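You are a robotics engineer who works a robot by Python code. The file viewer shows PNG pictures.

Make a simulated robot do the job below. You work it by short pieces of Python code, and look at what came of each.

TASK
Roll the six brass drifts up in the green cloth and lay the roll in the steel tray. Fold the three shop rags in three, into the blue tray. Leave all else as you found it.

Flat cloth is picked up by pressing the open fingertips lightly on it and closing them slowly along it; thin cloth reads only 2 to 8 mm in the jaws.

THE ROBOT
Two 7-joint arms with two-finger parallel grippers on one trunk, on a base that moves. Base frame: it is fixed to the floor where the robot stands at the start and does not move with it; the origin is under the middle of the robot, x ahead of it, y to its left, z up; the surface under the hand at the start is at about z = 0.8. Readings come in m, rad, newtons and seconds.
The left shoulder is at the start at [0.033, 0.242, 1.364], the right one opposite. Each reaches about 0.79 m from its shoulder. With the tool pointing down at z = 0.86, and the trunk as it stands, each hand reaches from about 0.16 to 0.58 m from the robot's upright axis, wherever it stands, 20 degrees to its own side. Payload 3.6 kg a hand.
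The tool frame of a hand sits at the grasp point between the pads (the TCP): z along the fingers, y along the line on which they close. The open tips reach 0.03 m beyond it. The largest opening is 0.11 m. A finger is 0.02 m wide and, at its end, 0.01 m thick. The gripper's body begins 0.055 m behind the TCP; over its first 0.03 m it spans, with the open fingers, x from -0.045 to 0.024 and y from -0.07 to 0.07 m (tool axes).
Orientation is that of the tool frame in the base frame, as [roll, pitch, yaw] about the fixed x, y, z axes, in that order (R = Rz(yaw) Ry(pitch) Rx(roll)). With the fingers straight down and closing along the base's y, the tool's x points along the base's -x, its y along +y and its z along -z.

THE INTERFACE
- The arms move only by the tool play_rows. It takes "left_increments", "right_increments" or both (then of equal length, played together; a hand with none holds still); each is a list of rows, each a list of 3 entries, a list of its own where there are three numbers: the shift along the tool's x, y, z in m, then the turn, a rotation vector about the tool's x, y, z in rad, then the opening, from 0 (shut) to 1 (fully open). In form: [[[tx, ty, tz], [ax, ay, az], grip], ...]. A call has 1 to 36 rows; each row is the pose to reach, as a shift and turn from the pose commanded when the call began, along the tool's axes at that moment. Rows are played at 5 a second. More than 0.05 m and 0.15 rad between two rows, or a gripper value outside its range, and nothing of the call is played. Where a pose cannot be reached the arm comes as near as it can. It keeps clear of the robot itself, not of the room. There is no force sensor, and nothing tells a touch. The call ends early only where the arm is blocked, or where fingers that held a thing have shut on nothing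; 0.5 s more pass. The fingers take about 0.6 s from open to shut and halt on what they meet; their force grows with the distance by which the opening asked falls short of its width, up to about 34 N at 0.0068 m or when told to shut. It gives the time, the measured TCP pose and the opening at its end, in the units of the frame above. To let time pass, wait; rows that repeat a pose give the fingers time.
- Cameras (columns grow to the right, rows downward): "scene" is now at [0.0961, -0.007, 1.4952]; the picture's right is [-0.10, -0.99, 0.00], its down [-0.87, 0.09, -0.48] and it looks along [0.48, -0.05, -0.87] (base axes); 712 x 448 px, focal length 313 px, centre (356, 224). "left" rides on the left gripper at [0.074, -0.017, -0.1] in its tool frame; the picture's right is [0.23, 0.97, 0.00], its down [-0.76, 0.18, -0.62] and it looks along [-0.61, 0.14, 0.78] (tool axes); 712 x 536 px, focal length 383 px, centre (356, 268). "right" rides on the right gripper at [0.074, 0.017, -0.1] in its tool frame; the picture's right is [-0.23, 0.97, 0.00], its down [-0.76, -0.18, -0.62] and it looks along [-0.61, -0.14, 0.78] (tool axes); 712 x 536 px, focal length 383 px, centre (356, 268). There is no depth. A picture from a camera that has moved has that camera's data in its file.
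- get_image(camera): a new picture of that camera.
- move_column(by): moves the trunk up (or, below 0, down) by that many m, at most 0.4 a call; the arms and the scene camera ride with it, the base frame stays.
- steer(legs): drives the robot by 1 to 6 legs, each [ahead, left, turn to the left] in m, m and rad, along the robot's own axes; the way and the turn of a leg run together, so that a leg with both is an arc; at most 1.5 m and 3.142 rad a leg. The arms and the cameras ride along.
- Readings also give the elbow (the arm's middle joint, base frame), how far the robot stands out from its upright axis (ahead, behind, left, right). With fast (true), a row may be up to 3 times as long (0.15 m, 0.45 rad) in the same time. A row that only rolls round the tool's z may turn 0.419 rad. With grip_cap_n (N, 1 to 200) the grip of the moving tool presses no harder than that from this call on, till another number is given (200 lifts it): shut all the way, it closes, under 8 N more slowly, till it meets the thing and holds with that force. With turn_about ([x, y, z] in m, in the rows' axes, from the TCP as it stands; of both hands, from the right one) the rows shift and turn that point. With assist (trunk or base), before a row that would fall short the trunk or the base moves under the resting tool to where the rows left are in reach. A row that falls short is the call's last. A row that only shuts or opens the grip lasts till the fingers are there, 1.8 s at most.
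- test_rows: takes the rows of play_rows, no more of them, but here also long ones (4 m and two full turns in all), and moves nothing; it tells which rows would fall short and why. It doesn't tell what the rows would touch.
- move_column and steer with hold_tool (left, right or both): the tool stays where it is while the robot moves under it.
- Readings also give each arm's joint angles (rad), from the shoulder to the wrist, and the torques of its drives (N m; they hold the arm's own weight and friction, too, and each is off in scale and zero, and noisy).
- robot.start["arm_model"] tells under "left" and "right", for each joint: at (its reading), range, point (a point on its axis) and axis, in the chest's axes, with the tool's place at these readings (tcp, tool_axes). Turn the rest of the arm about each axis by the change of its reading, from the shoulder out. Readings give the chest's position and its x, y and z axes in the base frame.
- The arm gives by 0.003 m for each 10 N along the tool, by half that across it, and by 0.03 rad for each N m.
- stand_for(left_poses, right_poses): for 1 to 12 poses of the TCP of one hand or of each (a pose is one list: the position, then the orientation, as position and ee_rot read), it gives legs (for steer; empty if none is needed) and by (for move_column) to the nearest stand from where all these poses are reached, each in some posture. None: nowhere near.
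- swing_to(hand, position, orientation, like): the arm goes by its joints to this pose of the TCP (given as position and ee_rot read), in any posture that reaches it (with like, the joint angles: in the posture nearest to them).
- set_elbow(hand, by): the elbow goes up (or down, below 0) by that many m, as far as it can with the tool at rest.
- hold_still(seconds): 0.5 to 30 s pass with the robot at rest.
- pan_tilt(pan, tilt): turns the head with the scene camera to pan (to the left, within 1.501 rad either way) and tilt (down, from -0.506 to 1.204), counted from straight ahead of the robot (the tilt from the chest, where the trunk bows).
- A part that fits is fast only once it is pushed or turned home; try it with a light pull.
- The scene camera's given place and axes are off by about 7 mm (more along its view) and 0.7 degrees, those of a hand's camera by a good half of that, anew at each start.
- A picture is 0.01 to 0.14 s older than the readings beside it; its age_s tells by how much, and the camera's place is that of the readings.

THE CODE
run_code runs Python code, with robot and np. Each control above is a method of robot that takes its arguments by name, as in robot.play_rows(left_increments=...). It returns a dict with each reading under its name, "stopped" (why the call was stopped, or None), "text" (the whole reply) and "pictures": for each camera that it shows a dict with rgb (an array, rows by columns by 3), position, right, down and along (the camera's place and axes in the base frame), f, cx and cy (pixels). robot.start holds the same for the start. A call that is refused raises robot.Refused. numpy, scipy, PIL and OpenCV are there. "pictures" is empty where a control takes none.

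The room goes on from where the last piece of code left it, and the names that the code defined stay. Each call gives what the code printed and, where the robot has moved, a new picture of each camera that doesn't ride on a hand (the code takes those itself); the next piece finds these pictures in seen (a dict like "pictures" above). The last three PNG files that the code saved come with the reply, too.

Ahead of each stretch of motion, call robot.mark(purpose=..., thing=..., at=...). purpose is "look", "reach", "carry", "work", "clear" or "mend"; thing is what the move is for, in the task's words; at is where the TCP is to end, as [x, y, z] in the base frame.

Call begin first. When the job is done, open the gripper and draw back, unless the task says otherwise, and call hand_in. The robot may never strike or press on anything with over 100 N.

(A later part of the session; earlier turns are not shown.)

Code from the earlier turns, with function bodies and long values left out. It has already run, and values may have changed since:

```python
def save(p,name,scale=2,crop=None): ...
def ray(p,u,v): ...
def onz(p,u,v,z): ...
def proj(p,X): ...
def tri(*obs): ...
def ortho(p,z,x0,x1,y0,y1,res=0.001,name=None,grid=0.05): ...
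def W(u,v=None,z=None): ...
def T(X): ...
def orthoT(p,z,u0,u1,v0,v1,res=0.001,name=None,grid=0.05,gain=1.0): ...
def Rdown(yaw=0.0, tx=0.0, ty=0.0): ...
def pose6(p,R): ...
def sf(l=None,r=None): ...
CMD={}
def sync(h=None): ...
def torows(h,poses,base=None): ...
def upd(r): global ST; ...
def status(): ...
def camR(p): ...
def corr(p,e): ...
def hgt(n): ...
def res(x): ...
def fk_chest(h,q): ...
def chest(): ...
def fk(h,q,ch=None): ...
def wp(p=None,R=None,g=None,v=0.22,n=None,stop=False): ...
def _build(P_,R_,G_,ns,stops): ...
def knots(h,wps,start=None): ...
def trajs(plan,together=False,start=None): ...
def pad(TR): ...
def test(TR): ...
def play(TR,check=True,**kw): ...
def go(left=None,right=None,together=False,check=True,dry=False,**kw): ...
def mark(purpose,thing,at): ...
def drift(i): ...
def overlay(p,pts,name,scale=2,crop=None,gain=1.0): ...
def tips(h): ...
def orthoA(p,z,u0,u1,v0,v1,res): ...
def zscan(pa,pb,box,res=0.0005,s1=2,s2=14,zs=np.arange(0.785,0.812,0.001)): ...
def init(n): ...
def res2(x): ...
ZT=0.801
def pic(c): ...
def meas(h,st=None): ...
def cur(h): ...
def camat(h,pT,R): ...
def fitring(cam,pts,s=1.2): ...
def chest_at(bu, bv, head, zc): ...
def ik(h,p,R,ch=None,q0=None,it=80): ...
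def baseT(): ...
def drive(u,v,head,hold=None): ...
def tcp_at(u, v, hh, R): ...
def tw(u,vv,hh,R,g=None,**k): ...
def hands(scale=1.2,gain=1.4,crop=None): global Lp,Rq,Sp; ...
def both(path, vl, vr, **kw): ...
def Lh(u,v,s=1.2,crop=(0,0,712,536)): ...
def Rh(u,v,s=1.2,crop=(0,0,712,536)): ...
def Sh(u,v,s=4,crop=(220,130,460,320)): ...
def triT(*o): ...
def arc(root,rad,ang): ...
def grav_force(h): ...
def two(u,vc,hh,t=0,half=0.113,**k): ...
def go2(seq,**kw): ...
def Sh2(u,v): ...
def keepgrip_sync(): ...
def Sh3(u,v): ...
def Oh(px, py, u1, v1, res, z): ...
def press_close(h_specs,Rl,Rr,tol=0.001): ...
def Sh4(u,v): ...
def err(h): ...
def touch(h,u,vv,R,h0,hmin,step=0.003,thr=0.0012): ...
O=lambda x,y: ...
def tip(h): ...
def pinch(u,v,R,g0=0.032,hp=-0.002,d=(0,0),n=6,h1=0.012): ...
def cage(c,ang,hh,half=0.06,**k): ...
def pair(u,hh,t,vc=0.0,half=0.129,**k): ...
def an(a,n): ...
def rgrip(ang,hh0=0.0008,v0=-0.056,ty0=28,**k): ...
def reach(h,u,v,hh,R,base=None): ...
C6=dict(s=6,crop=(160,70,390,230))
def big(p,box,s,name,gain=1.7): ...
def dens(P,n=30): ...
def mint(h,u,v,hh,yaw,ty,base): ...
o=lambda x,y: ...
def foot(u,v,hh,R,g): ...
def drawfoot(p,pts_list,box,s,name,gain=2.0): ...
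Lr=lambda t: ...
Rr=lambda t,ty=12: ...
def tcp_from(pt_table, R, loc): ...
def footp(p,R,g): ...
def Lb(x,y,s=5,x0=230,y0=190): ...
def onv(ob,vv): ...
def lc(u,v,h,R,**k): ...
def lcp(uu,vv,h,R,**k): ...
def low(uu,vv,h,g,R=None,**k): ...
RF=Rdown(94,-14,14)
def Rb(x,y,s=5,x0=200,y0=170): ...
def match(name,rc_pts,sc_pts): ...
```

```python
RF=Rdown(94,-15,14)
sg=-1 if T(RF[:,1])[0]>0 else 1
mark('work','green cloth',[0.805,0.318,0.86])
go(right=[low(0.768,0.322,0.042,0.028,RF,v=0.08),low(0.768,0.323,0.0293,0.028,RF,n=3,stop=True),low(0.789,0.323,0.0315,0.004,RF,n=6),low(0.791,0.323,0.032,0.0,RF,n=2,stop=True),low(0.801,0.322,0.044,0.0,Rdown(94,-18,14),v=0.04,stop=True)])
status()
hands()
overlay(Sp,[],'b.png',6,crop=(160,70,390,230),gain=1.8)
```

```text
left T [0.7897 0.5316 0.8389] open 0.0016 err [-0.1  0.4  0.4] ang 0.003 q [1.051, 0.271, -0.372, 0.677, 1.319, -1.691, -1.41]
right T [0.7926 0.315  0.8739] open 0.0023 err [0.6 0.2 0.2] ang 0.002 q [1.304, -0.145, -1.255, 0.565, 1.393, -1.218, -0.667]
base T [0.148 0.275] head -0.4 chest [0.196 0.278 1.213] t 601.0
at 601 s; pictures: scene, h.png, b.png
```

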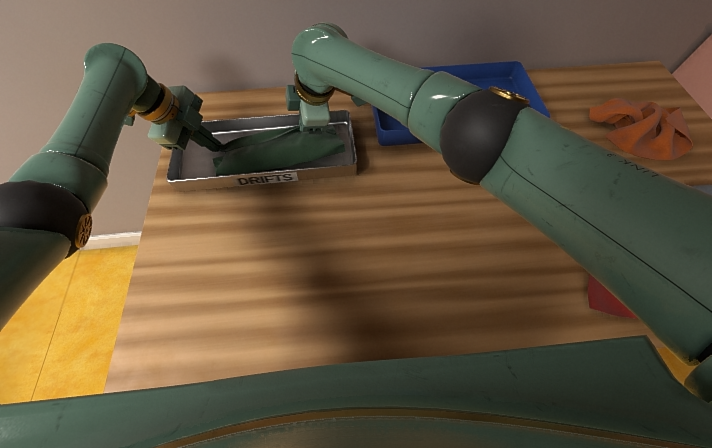

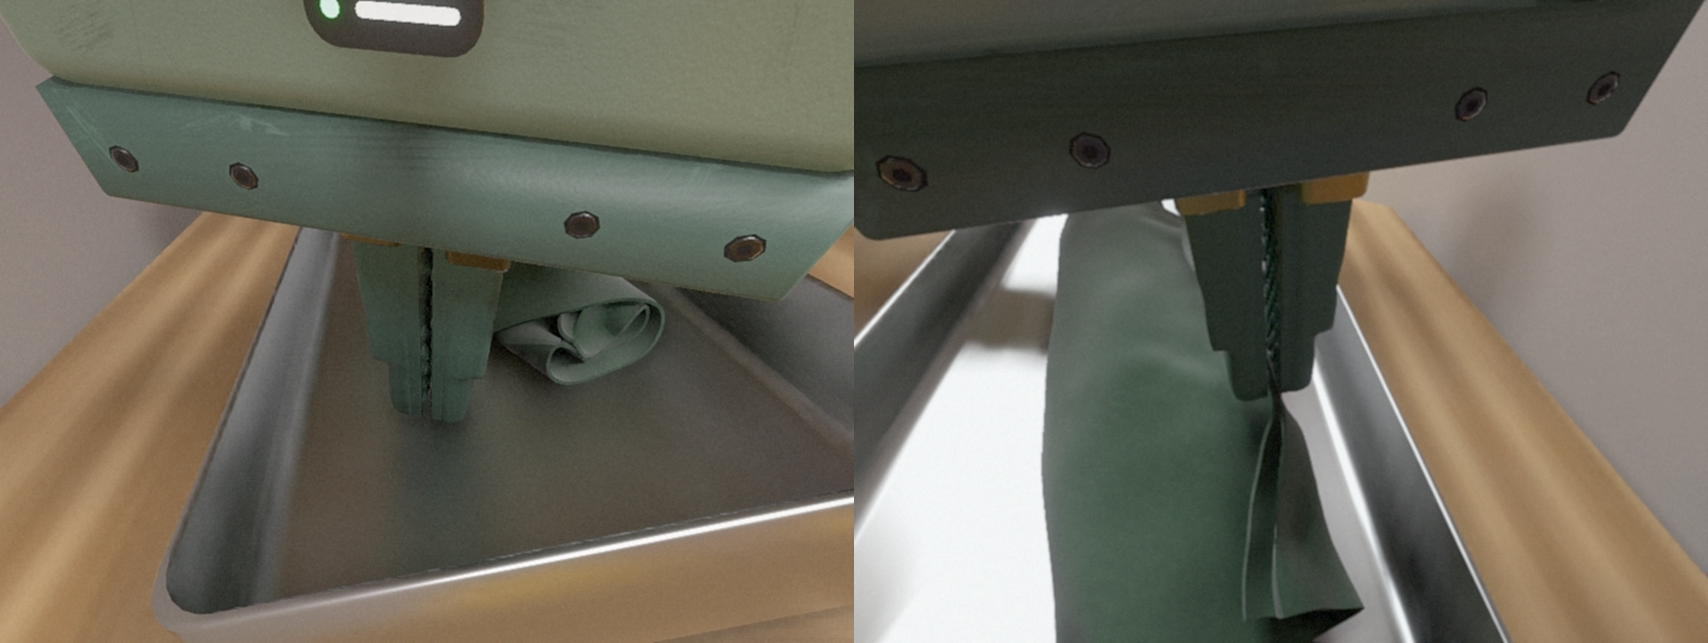

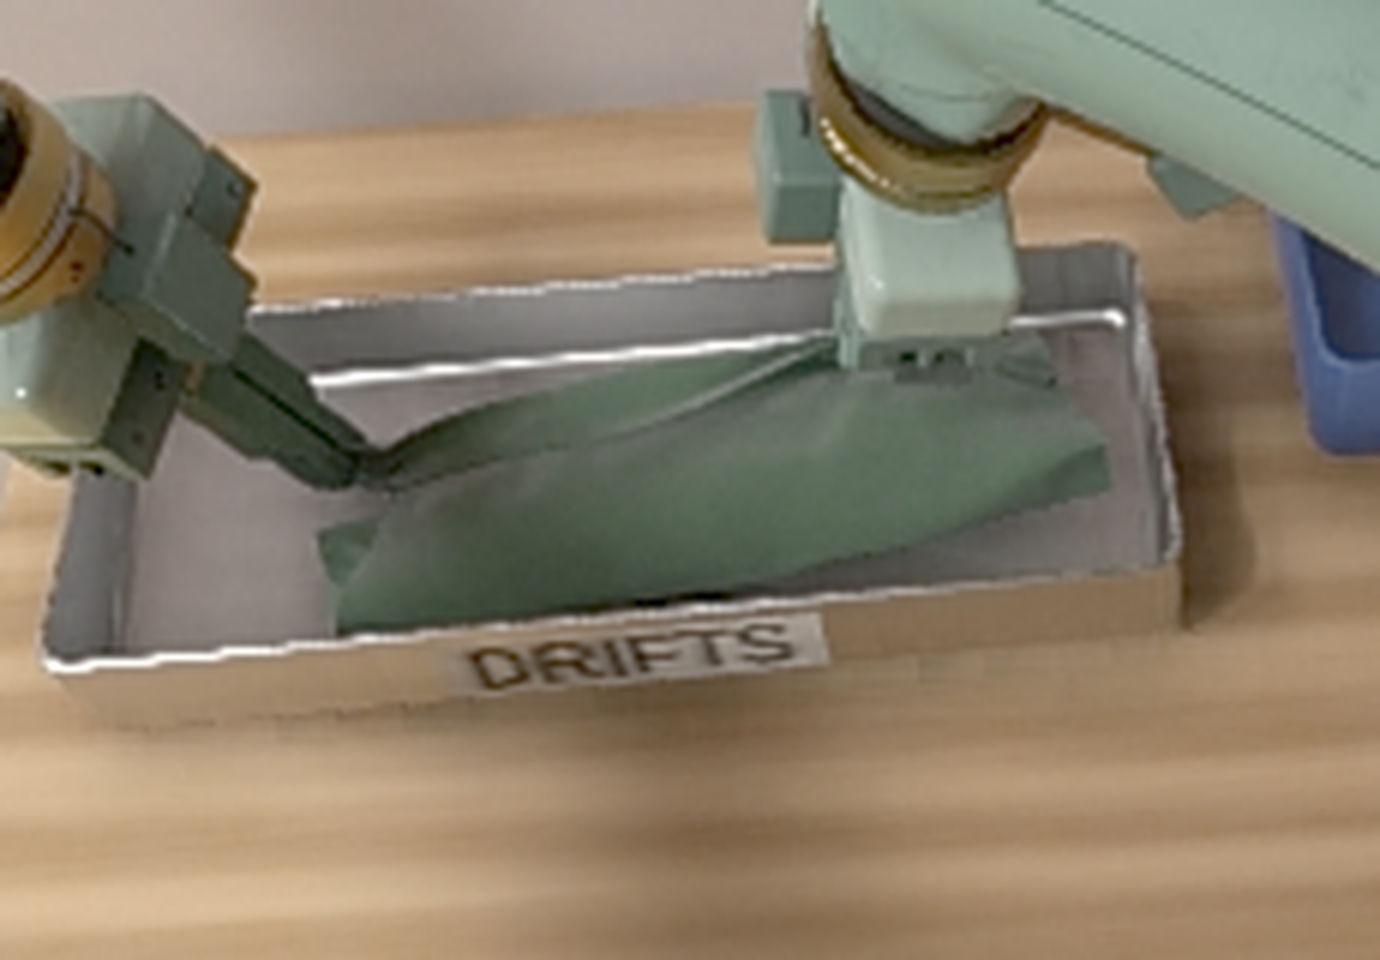

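```python
RF=Rdown(94,-23,15); RE=Rdown(-108,-11,-20)
print(reach('right',0.828,0.316,0.02,RF)[1])
go2([(lcp(0.802,0.521,0.032,RE,v=0.03),tw(0.818,0.318,0.041,Rdown(94,-21,15),v=0.03)),
     (lcp(0.808,0.523,0.024,RE,v=0.03),tw(0.828,0.316,0.027,RF,v=0.03)),
     (lcp(0.804,0.523,0.012,RE,v=0.03,stop=True),tw(0.824,0.316,0.011,RF,v=0.03,stop=True))])
status()
hands()
overlay(Sp,[],'b.png',6,crop=(160,70,390,230),gain=1.8)
```

```text
0.005820272784283793
NOT PLAYED 10 right hand would fall short: row 9, 10 (row 9: the arm is stretched; short by 0.006 m and 0.0 rad; the last pose is in reach with the trunk moved by -0.1 m; with assist the robot looks for a place from which the rows are in reach)
Traceback (most recent call last):
  File "code207", line 3, in <module>
    go2([(lcp(0.802,0.521,0.032,RE,v=0.03),tw(0.818,0.318,0.041,Rdown(94,-21,15),v=0.03)),
    ~~~^^^^^^^^^^^^^^^^^^^^^^^^^^^^^^^^^^^^^^^^^^^^^^^^^^^^^^^^^^^^^^^^^^^^^^^^^^^^^^^^^^^
  File "code60", line 5, in go2
    def go2(seq,**kw): return go([s[0] for s in seq],[s[1] for s in seq],together=True,**kw)
                              ~~^^^^^^^^^^^^^^^^^^^^^^^^^^^^^^^^^^^^^^^^^^^^^^^^^^^^^^^^^^^^
  File "code10", line 69, in go
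    return play(TR,check,**kw)
  File "code10", line 55, in play
    if not ok: print('NOT PLAYED',n,txt); raise RuntimeError('unreachable')
                                          ^^^^^^^^^^^^^^^^^^^^^^^^^^^^^^^^^
RuntimeError: unreachable
at 601 s; pictures: scene
```

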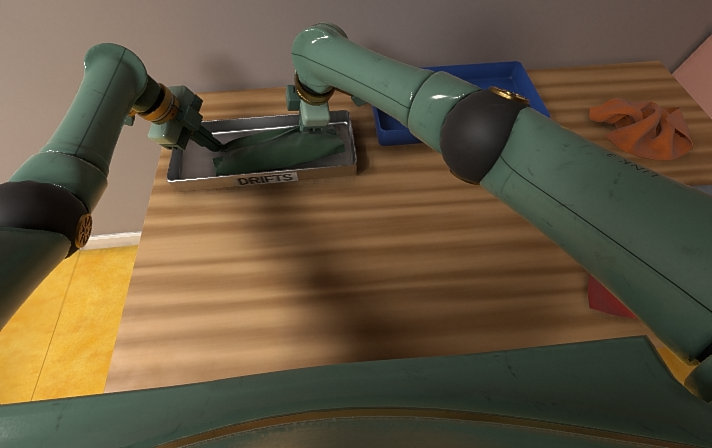

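```python
for tx,ty in ((-24,22),(-26,20),(-26,24),(-28,22)):
    print(tx,ty,[ (round(r[1],4),round(r[0][3],2)) for r in (reach('right',0.828,0.316,0.027,Rdown(94,tx,ty)),reach('right',0.824,0.316,0.009,Rdown(94,tx,ty)))])
RF=Rdown(94,-27,22)
go2([(lcp(0.802,0.521,0.032,RE,v=0.03),tw(0.818,0.318,0.040,Rdown(94,-23,18),v=0.03)),
     (lcp(0.808,0.523,0.024,RE,v=0.03),tw(0.828,0.316,0.026,RF,v=0.03)),
     (lcp(0.804,0.523,0.012,RE,v=0.03,stop=True),tw(0.825,0.316,0.011,RF,v=0.03,stop=True))])
status()
hands()
overlay(Sp,[],'b.png',6,crop=(160,70,390,230),gain=1.8)
```

```text
-24 22 [(np.float64(0.0002), np.float64(0.37)), (np.float64(0.0003), np.float64(0.23))]
-26 20 [(np.float64(0.0002), np.float64(0.49)), (np.float64(0.0001), np.float64(0.42))]
-26 24 [(np.float64(0.0003), np.float64(0.51)), (np.float64(0.0001), np.float64(0.45))]
-28 22 [(np.float64(0.0001), np.float64(0.59)), (np.float64(0.0003), np.float64(0.54))]
left T [0.802  0.5366 0.8375] open 0.0016 err [ 0.5 -0.6  1.1] ang 0.002 q [1.082, 0.262, -0.37, 0.6, 1.286, -1.595, -1.508]
right T [0.8129 0.3049 0.8424] open 0.0023 err [0.5 0.1 1.6] ang 0.006 q [1.21, -0.086, -1.22, 0.555, 1.319, -0.88, -0.937]
base T [0.148 0.275] head -0.4 chest [0.195 0.278 1.213] t 603.4
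at 603 s; pictures: scene, h.png, b.png
```

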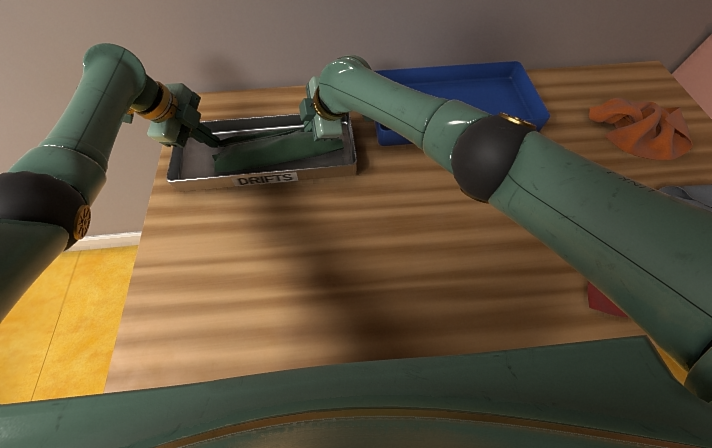

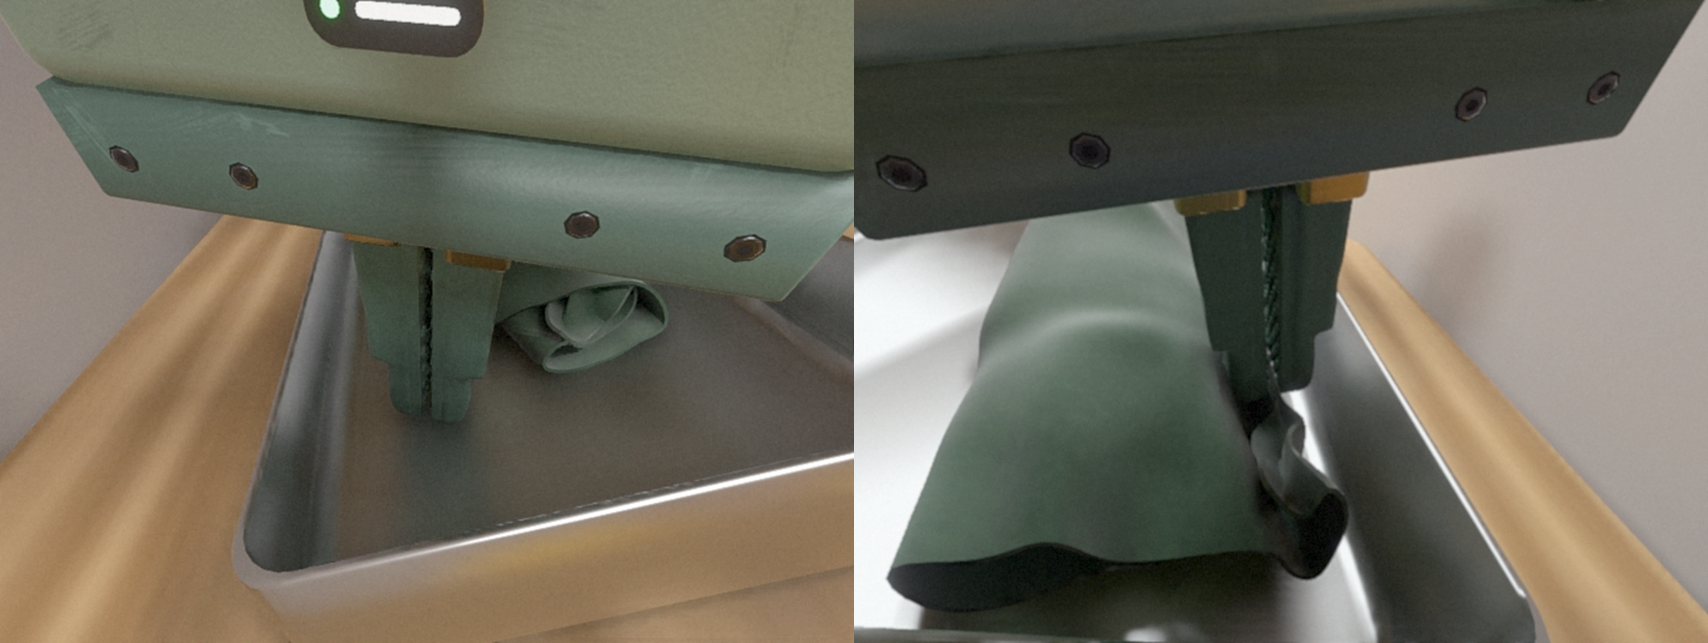

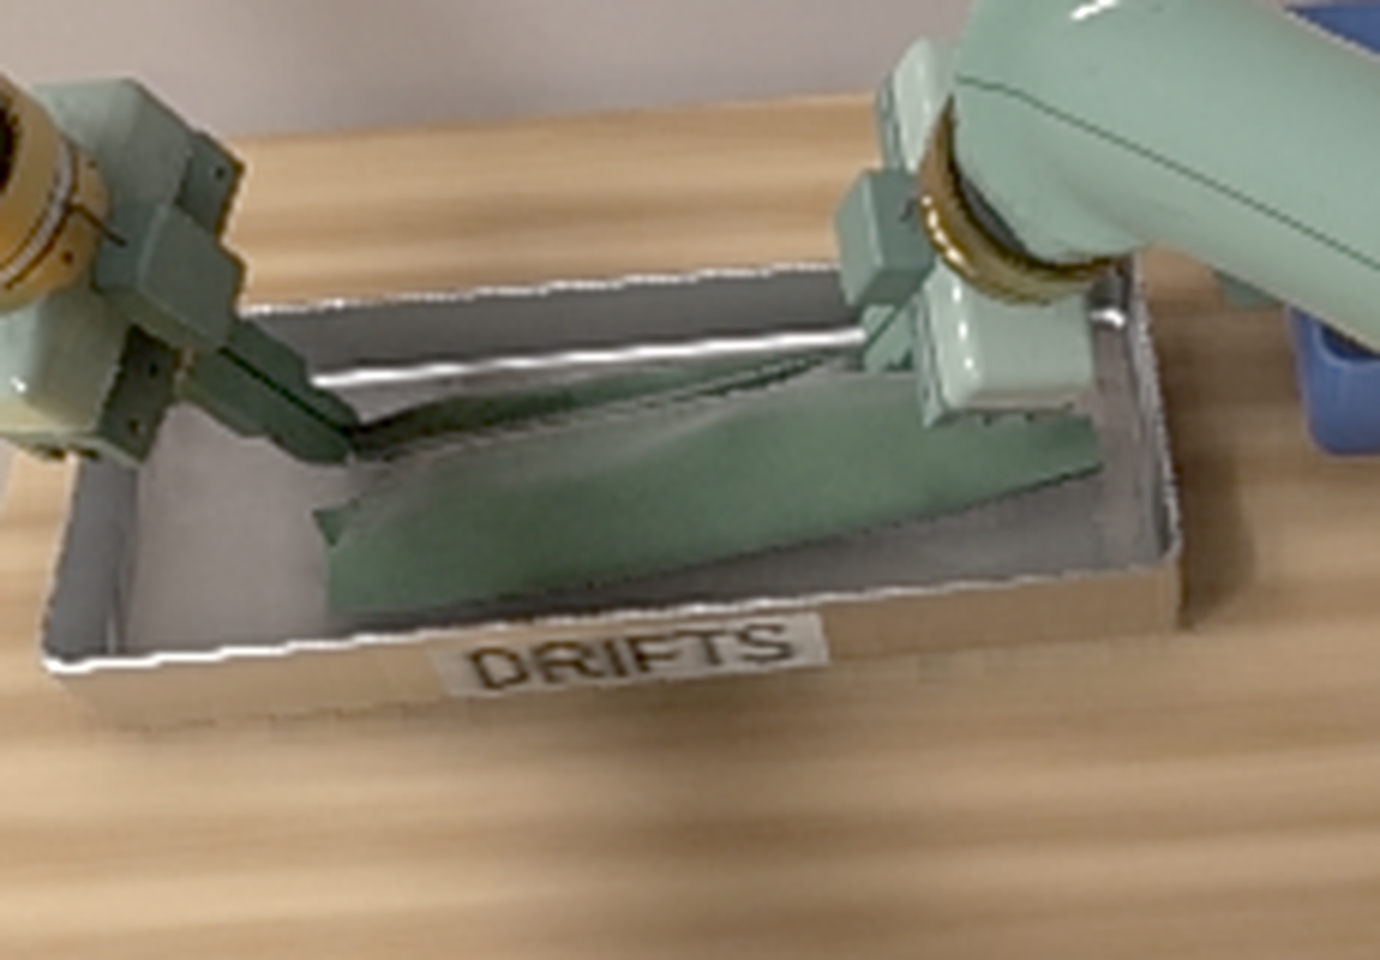

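```python
mark('clear','green cloth',[0.80,0.54,0.91])
RE2=Rdown(-95,-8,-12)
go2([(lcp(0.796,0.521,0.011,RE,v=0.03,stop=True),tw(0.822,0.316,0.009,RF,v=0.03,stop=True)),
     (lcp(0.797,0.522,0.011,RE,g=0.012,n=3,stop=True),tw(0.826,0.316,0.010,RF,g=0.009,n=3,stop=True)),
     (lcp(0.799,0.535,0.030,RE,g=0.014,v=0.06),tw(0.822,0.305,0.035,RF,g=0.012,v=0.06)),
     (lcp(0.805,0.53,0.075,RE2,g=0.05,v=0.1,stop=True),tw(0.80,0.25,0.09,Rdown(94,-18,18),g=0.06,v=0.12,stop=True))])
hands()
overlay(Sp,[],'b.png',6,crop=(160,70,390,230),gain=1.8)
```

```text
at 606 s; pictures: scene, h.png, b.png
```

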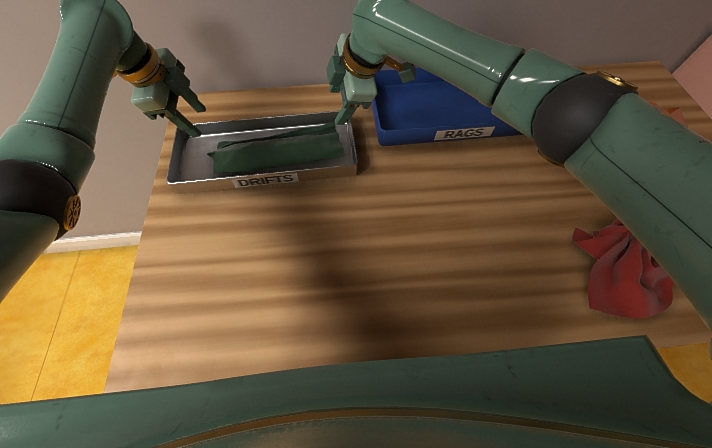

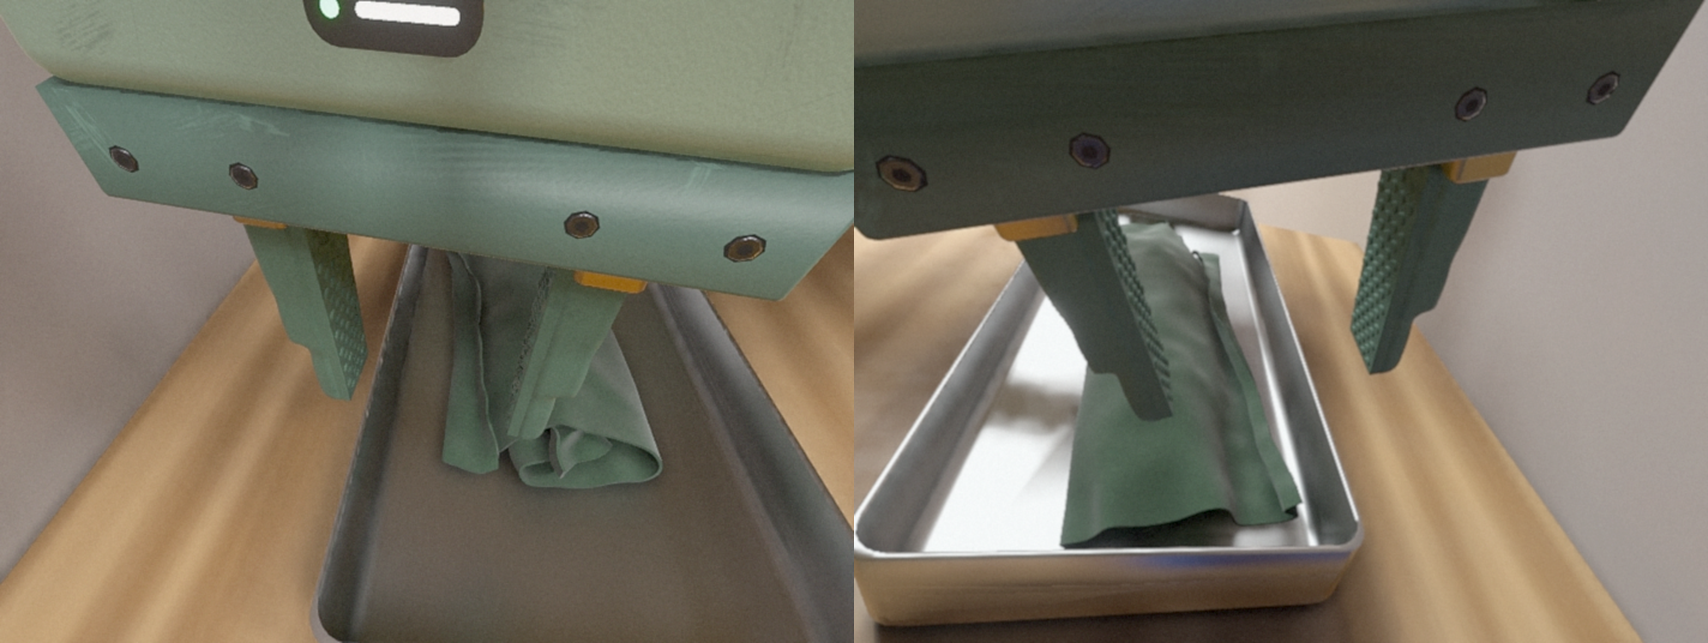

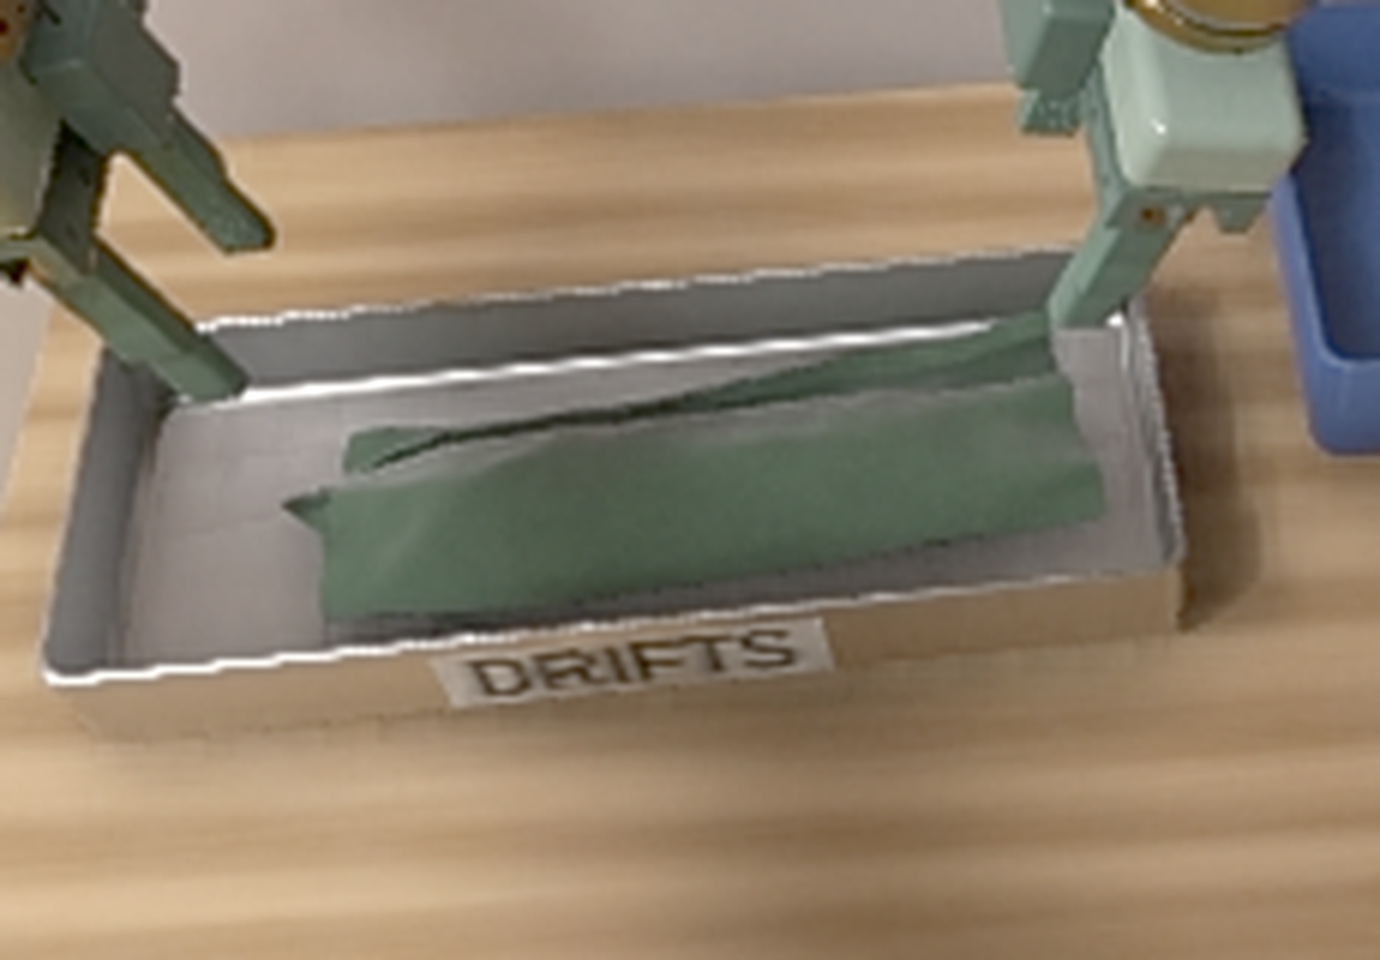

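```python
big(Lp,(340,190,590,440),5,'a.png',gain=2.4)
big(Rq,(150,160,400,480),4,'c.png',gain=2.2)
orthoT(Sp,ZT+0.015,0.66,0.90,0.2,0.62,res=0.0003,name='b.png',grid=0.02,gain=1.8)
```

```text
at 606 s; pictures: a.png, c.png, b.png
```

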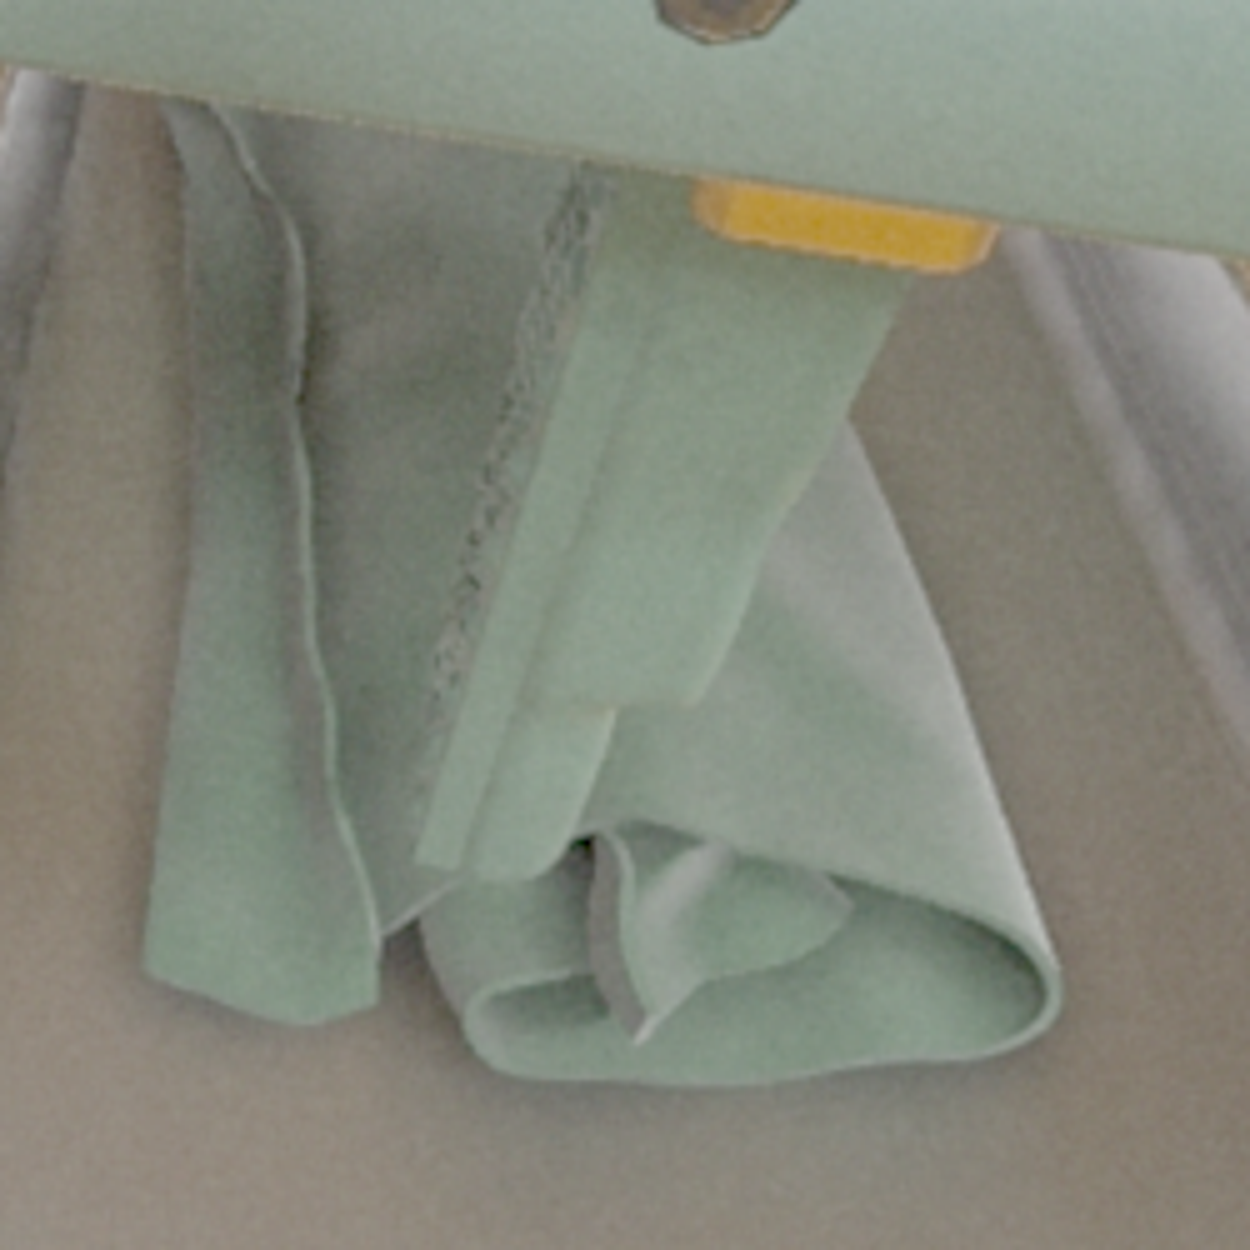

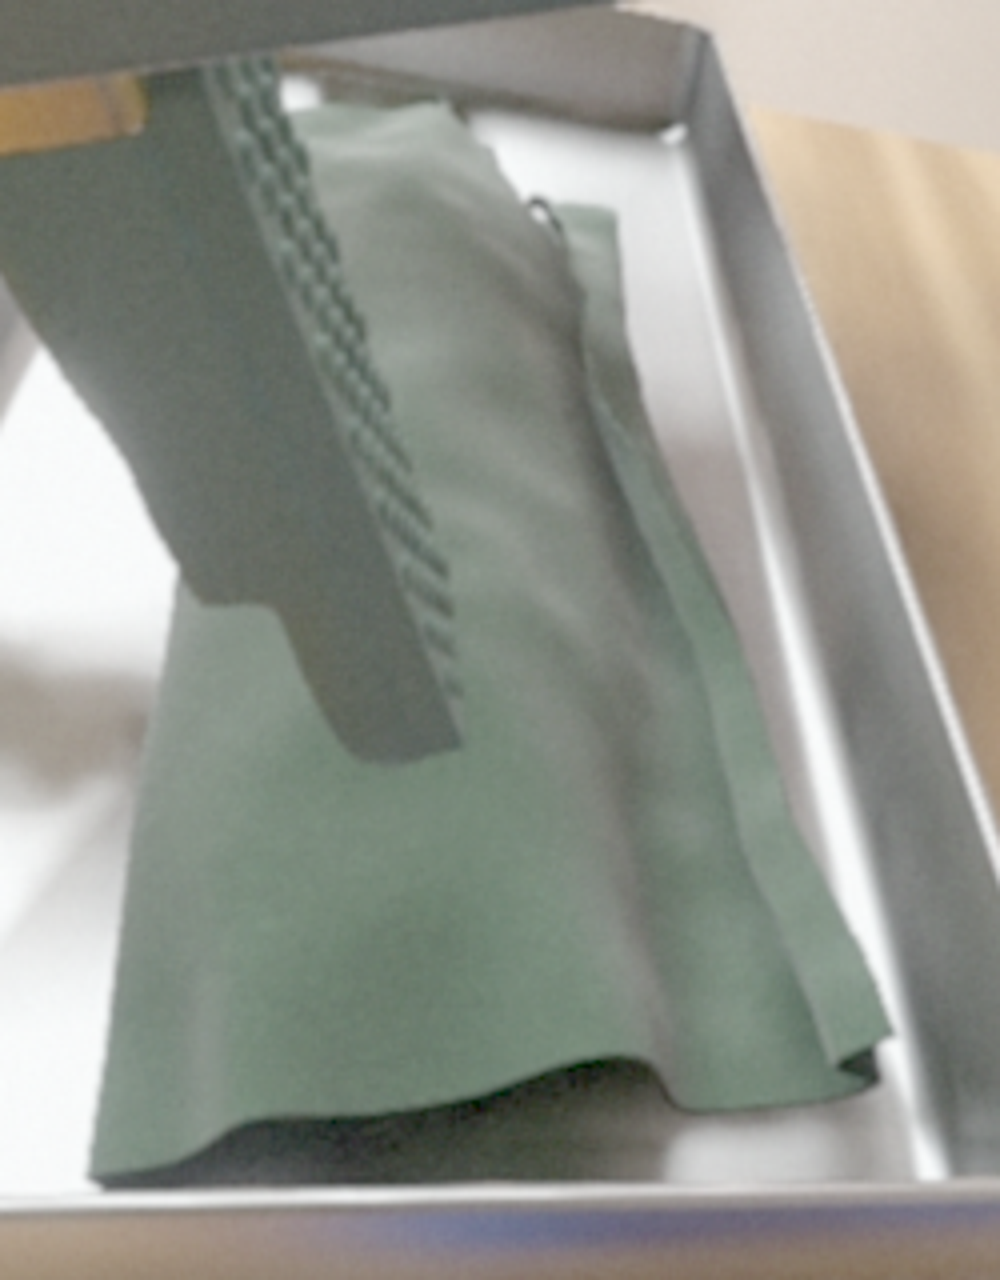

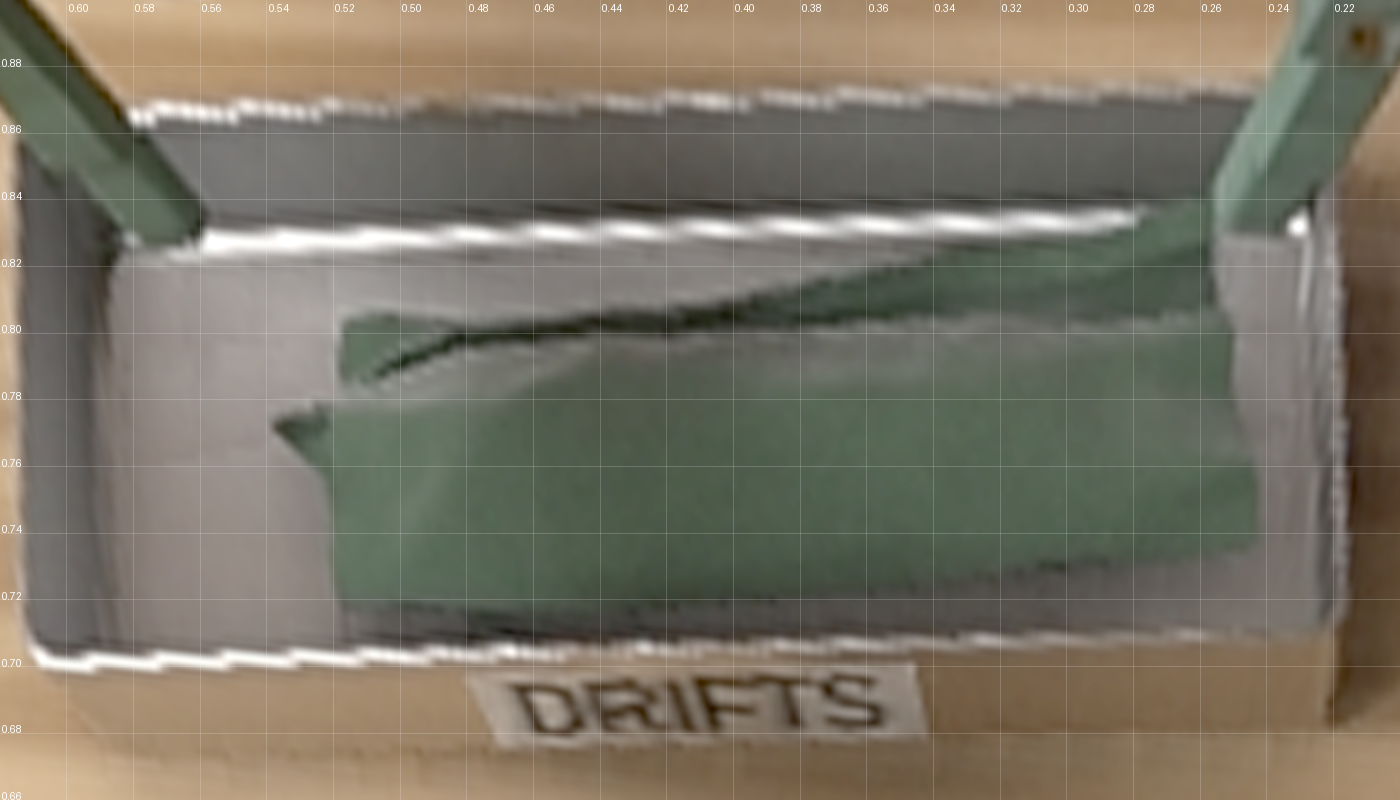

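```python
def Lb(x,y,s=5,x0=340,y0=190): return (Lp,712-(x0+x/s),536-(y0+y/s))
def Rb(x,y,s=4,x0=150,y0=160): return (Rq,712-(x0+x/s),536-(y0+y/s))
O_=lambda x,y:Oh(x,y,0.90,0.62,0.0003,0.015)
print('L fold end',triT(Lb(145,970),Rb(615,208)),triT(Lb(145,970),O_(345,320)))
print('L free corner',triT(Lb(378,995),Rb(537,200)),triT(Lb(378,995),O_(342,385)))
rc=dens([(540,200),(570,250),(585,330),(595,400),(640,520),(700,660)])
for q in [(372,900),(335,790),(312,620),(300,450),(298,260)]:
    print('L edge',q,min((triT(Lb(*q),Rb(x,y)) for x,y in rc),key=lambda r:sum(r[1])))
print('R true corner',triT(Rb(892,1030),O_(1222,198)))
print('R near crease',triT(Rb(835,1065),O_(1215,240)))
for nm,q,h in (('R fold',(878,1080),0.008),('R foot',(690,1110),0.007),('R top',(620,1055),0.022)):
    p,x,y=Rb(*q); print(nm,T(onz(p,x,y,ZT+h)).round(4))
```

```text
L fold end (array([0.8115, 0.5204, 0.0096]), [0.1, 0.0]) (array([0.8114, 0.5197, 0.008 ]), [0.6, 0.2])
L free corner (array([0.789 , 0.5204, 0.0078]), [3.4, 1.7]) (array([0.7882, 0.5205, 0.0095]), [2.1, 0.5])
L edge (372, 900) (array([0.7894, 0.5117, 0.0119]), [2.7, 1.4])
L edge (335, 790) (array([0.7923, 0.4994, 0.0146]), [0.0, 0.0])
L edge (312, 620) (array([0.7959, 0.4769, 0.0181]), [0.1, 0.0])
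L edge (300, 450) (array([0.799 , 0.4463, 0.0184]), [0.0, 0.0])
L edge (298, 260) (array([0.8016, 0.4034, 0.0186]), [0.0, 0.0])
R true corner (array([0.8333, 0.2541, 0.0233]), [1.7, 0.4])
R near crease (array([0.8289, 0.2557, 0.0146]), [0.6, 0.1])
R fold [0.8375 0.2587 0.809 ]
R foot [0.8116 0.2544 0.808 ]
R top [0.7996 0.2513 0.823 ]
at 606 s; pictures: none, as the robot has not moved
```

```python
def fing(h,side,uu,vv,hz,g,R,**k):
    # waypoint from the inner tip edge of the near (side=-1) or far (side=+1) finger
    s=side*(1 if T(R[:,1])[0]>0 else -1)
    return wp(tcp_from((uu,vv,hz),R,(0,s*g/2,0.03)),R,g,**k)
RL_=Rdown(-87,-9,-3); RR_=Rdown(97,-25,14)
print(reach('left',0.81,0.502,0.008,RL_)[1],reach('right',0.834,0.285,0.013,RR_)[1])
mark('mend','green cloth',[0.81,0.502,0.84])
seq=[(fing('l',-1,0.787,0.503,0.035,0.027,RL_,v=0.1),fing('r',-1,0.810,0.283,0.035,0.024,RR_,v=0.1)),
     (fing('l',-1,0.787,0.503,0.008,0.027,RL_,n=4,stop=True),fing('r',-1,0.813,0.285,0.0115,0.024,RR_,n=4,stop=True)),
     (fing('l',-1,0.807,0.503,0.008,0.004,RL_,n=6),fing('r',-1,0.830,0.285,0.014,0.004,RR_,n=6)),
     (fing('l',-1,0.809,0.503,0.008,0.0,RL_,n=2,stop=True),fing('r',-1,0.832,0.285,0.015,0.0,RR_,n=2,stop=True)),
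     (fing('l',-1,0.800,0.503,0.04,0.0,RL_,v=0.06,stop=True),fing('r',-1,0.82,0.283,0.045,0.0,RR_,v=0.06,stop=True))]
go2(seq)
status()
hands()
overlay(Sp,[],'b.png',6,crop=(160,70,390,230),gain=1.8)
```

```text
0.000142397712180795 0.0001642992423282048
left T [0.7954 0.5045 0.8711] open 0.002 err [ 0.1 -0.1 -0.4] ang 0.006 q [1.056, 0.209, -0.489, 0.883, 1.114, -1.861, -0.698]
right T [0.8078 0.2751 0.8735] open 0.0 err [ 0.1 -0.6  0.1] ang 0.003 q [1.267, 0.033, -1.304, 0.808, 1.276, -1.124, -0.656]
base T [0.148 0.275] head -0.4 chest [0.196 0.278 1.213] t 616.5
at 616 s; pictures: scene, h.png, b.png
```

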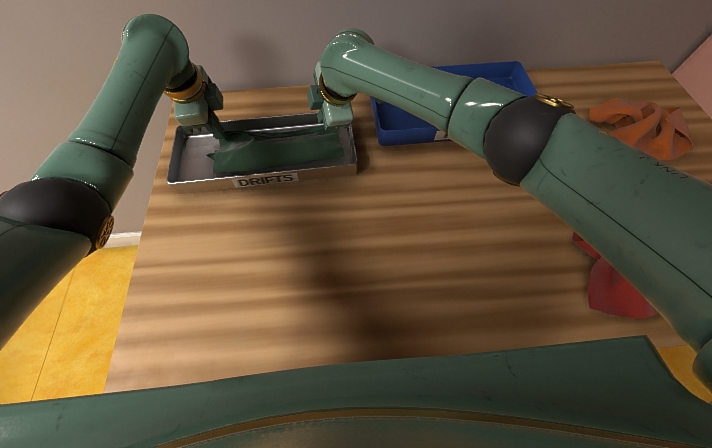

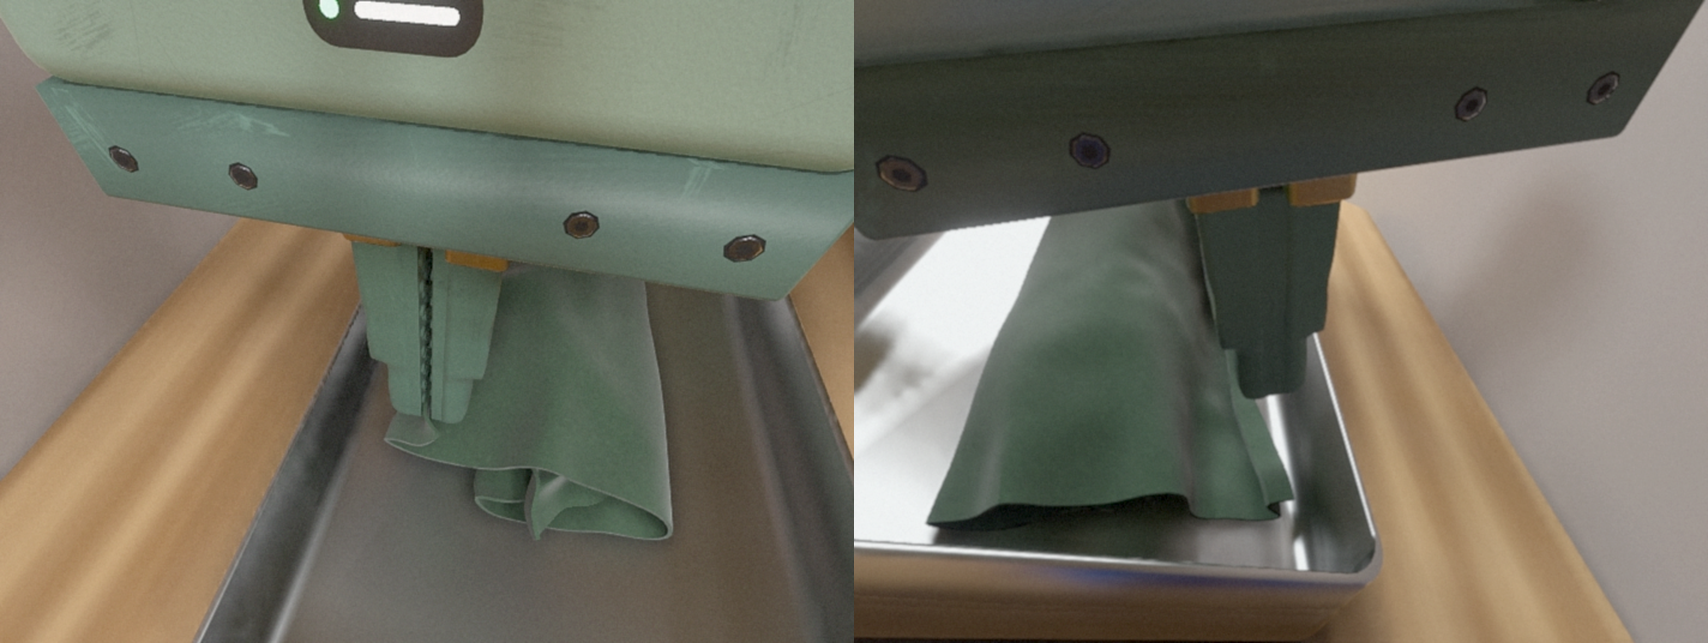

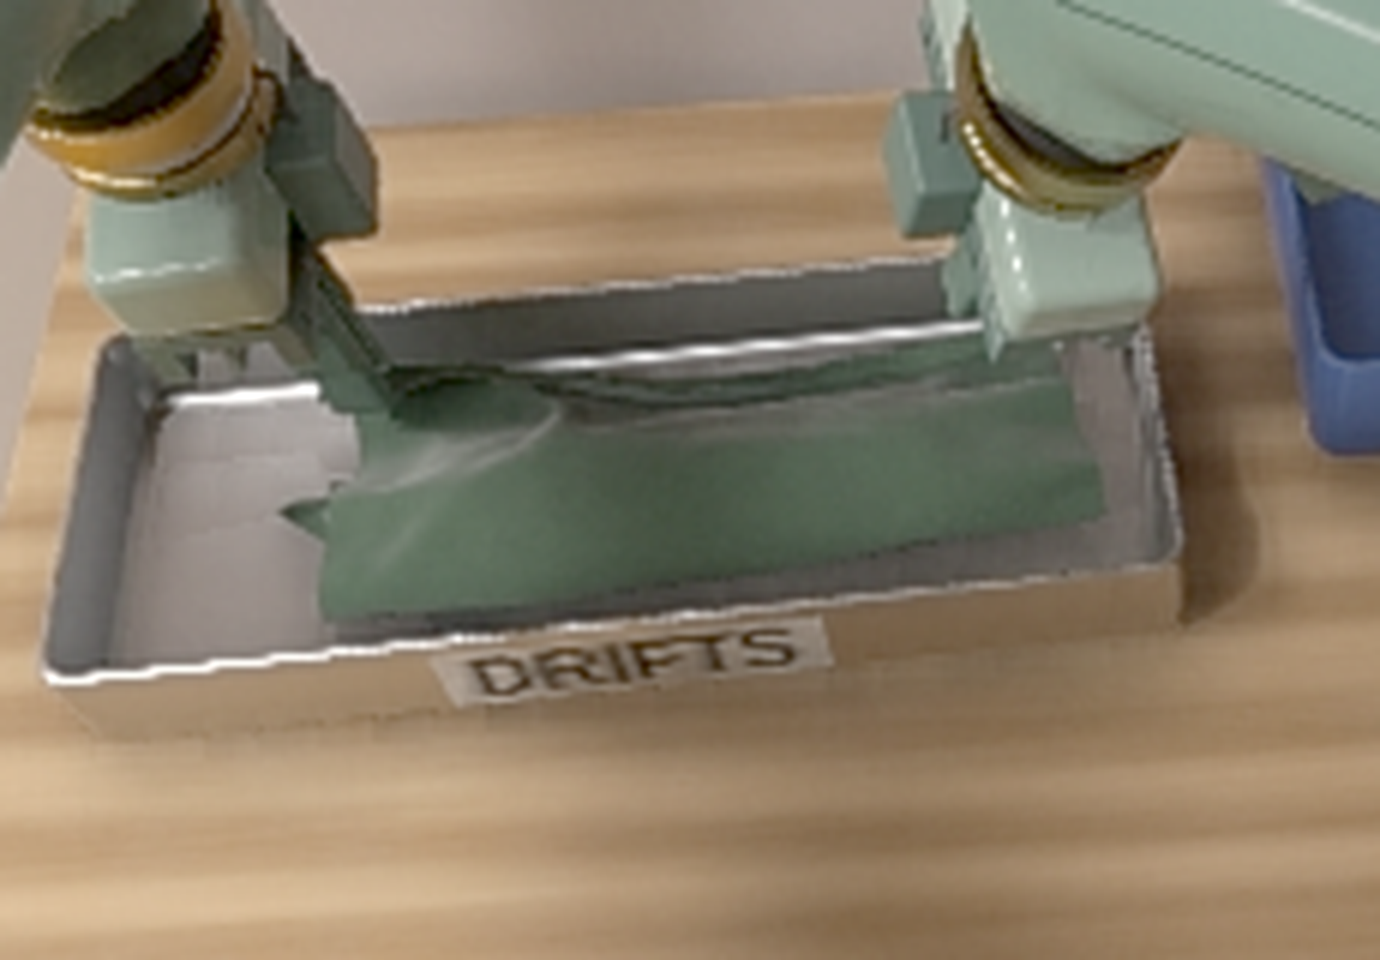

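```python
def campose(p_now,R_now,p_new,R_new,cam):
    dR=R_new@R_now.T; c=dict(cam)
    c['position']=p_new+dR@(cam['position']-p_now)
    for k in ('right','down','along'): c[k]=dR@cam[k]
    return c
Rold=Rdown(94,-18,18); old=campose(CMD['right'][0],CMD['right'][1],W(tcp_at(0.80,0.25,0.09,Rold)),Rold,Rq)
ob=lambda x,y:(old,712-(150+x/4),536-(160+y/4))
big(Rq,(270,280,400,450),8,'c.png',gain=2.2)
print(triT(ob(892,1030),Rh(1293,498)),triT(ob(835,1065),Rh(1268,505)),triT(ob(878,1080),Rh(1279,517)),triT(ob(90,1175),Rh(927,523)))
```

```text
(array([0.8279, 0.2442, 0.0383]), [0.4, 0.5]) (array([0.8241, 0.2461, 0.0297]), [1.5, 2.0]) (array([0.8319, 0.2491, 0.0216]), [0.3, 0.3]) (array([0.7433, 0.2455, 0.0048]), [1.2, 1.8])
at 616 s; pictures: c.png
```

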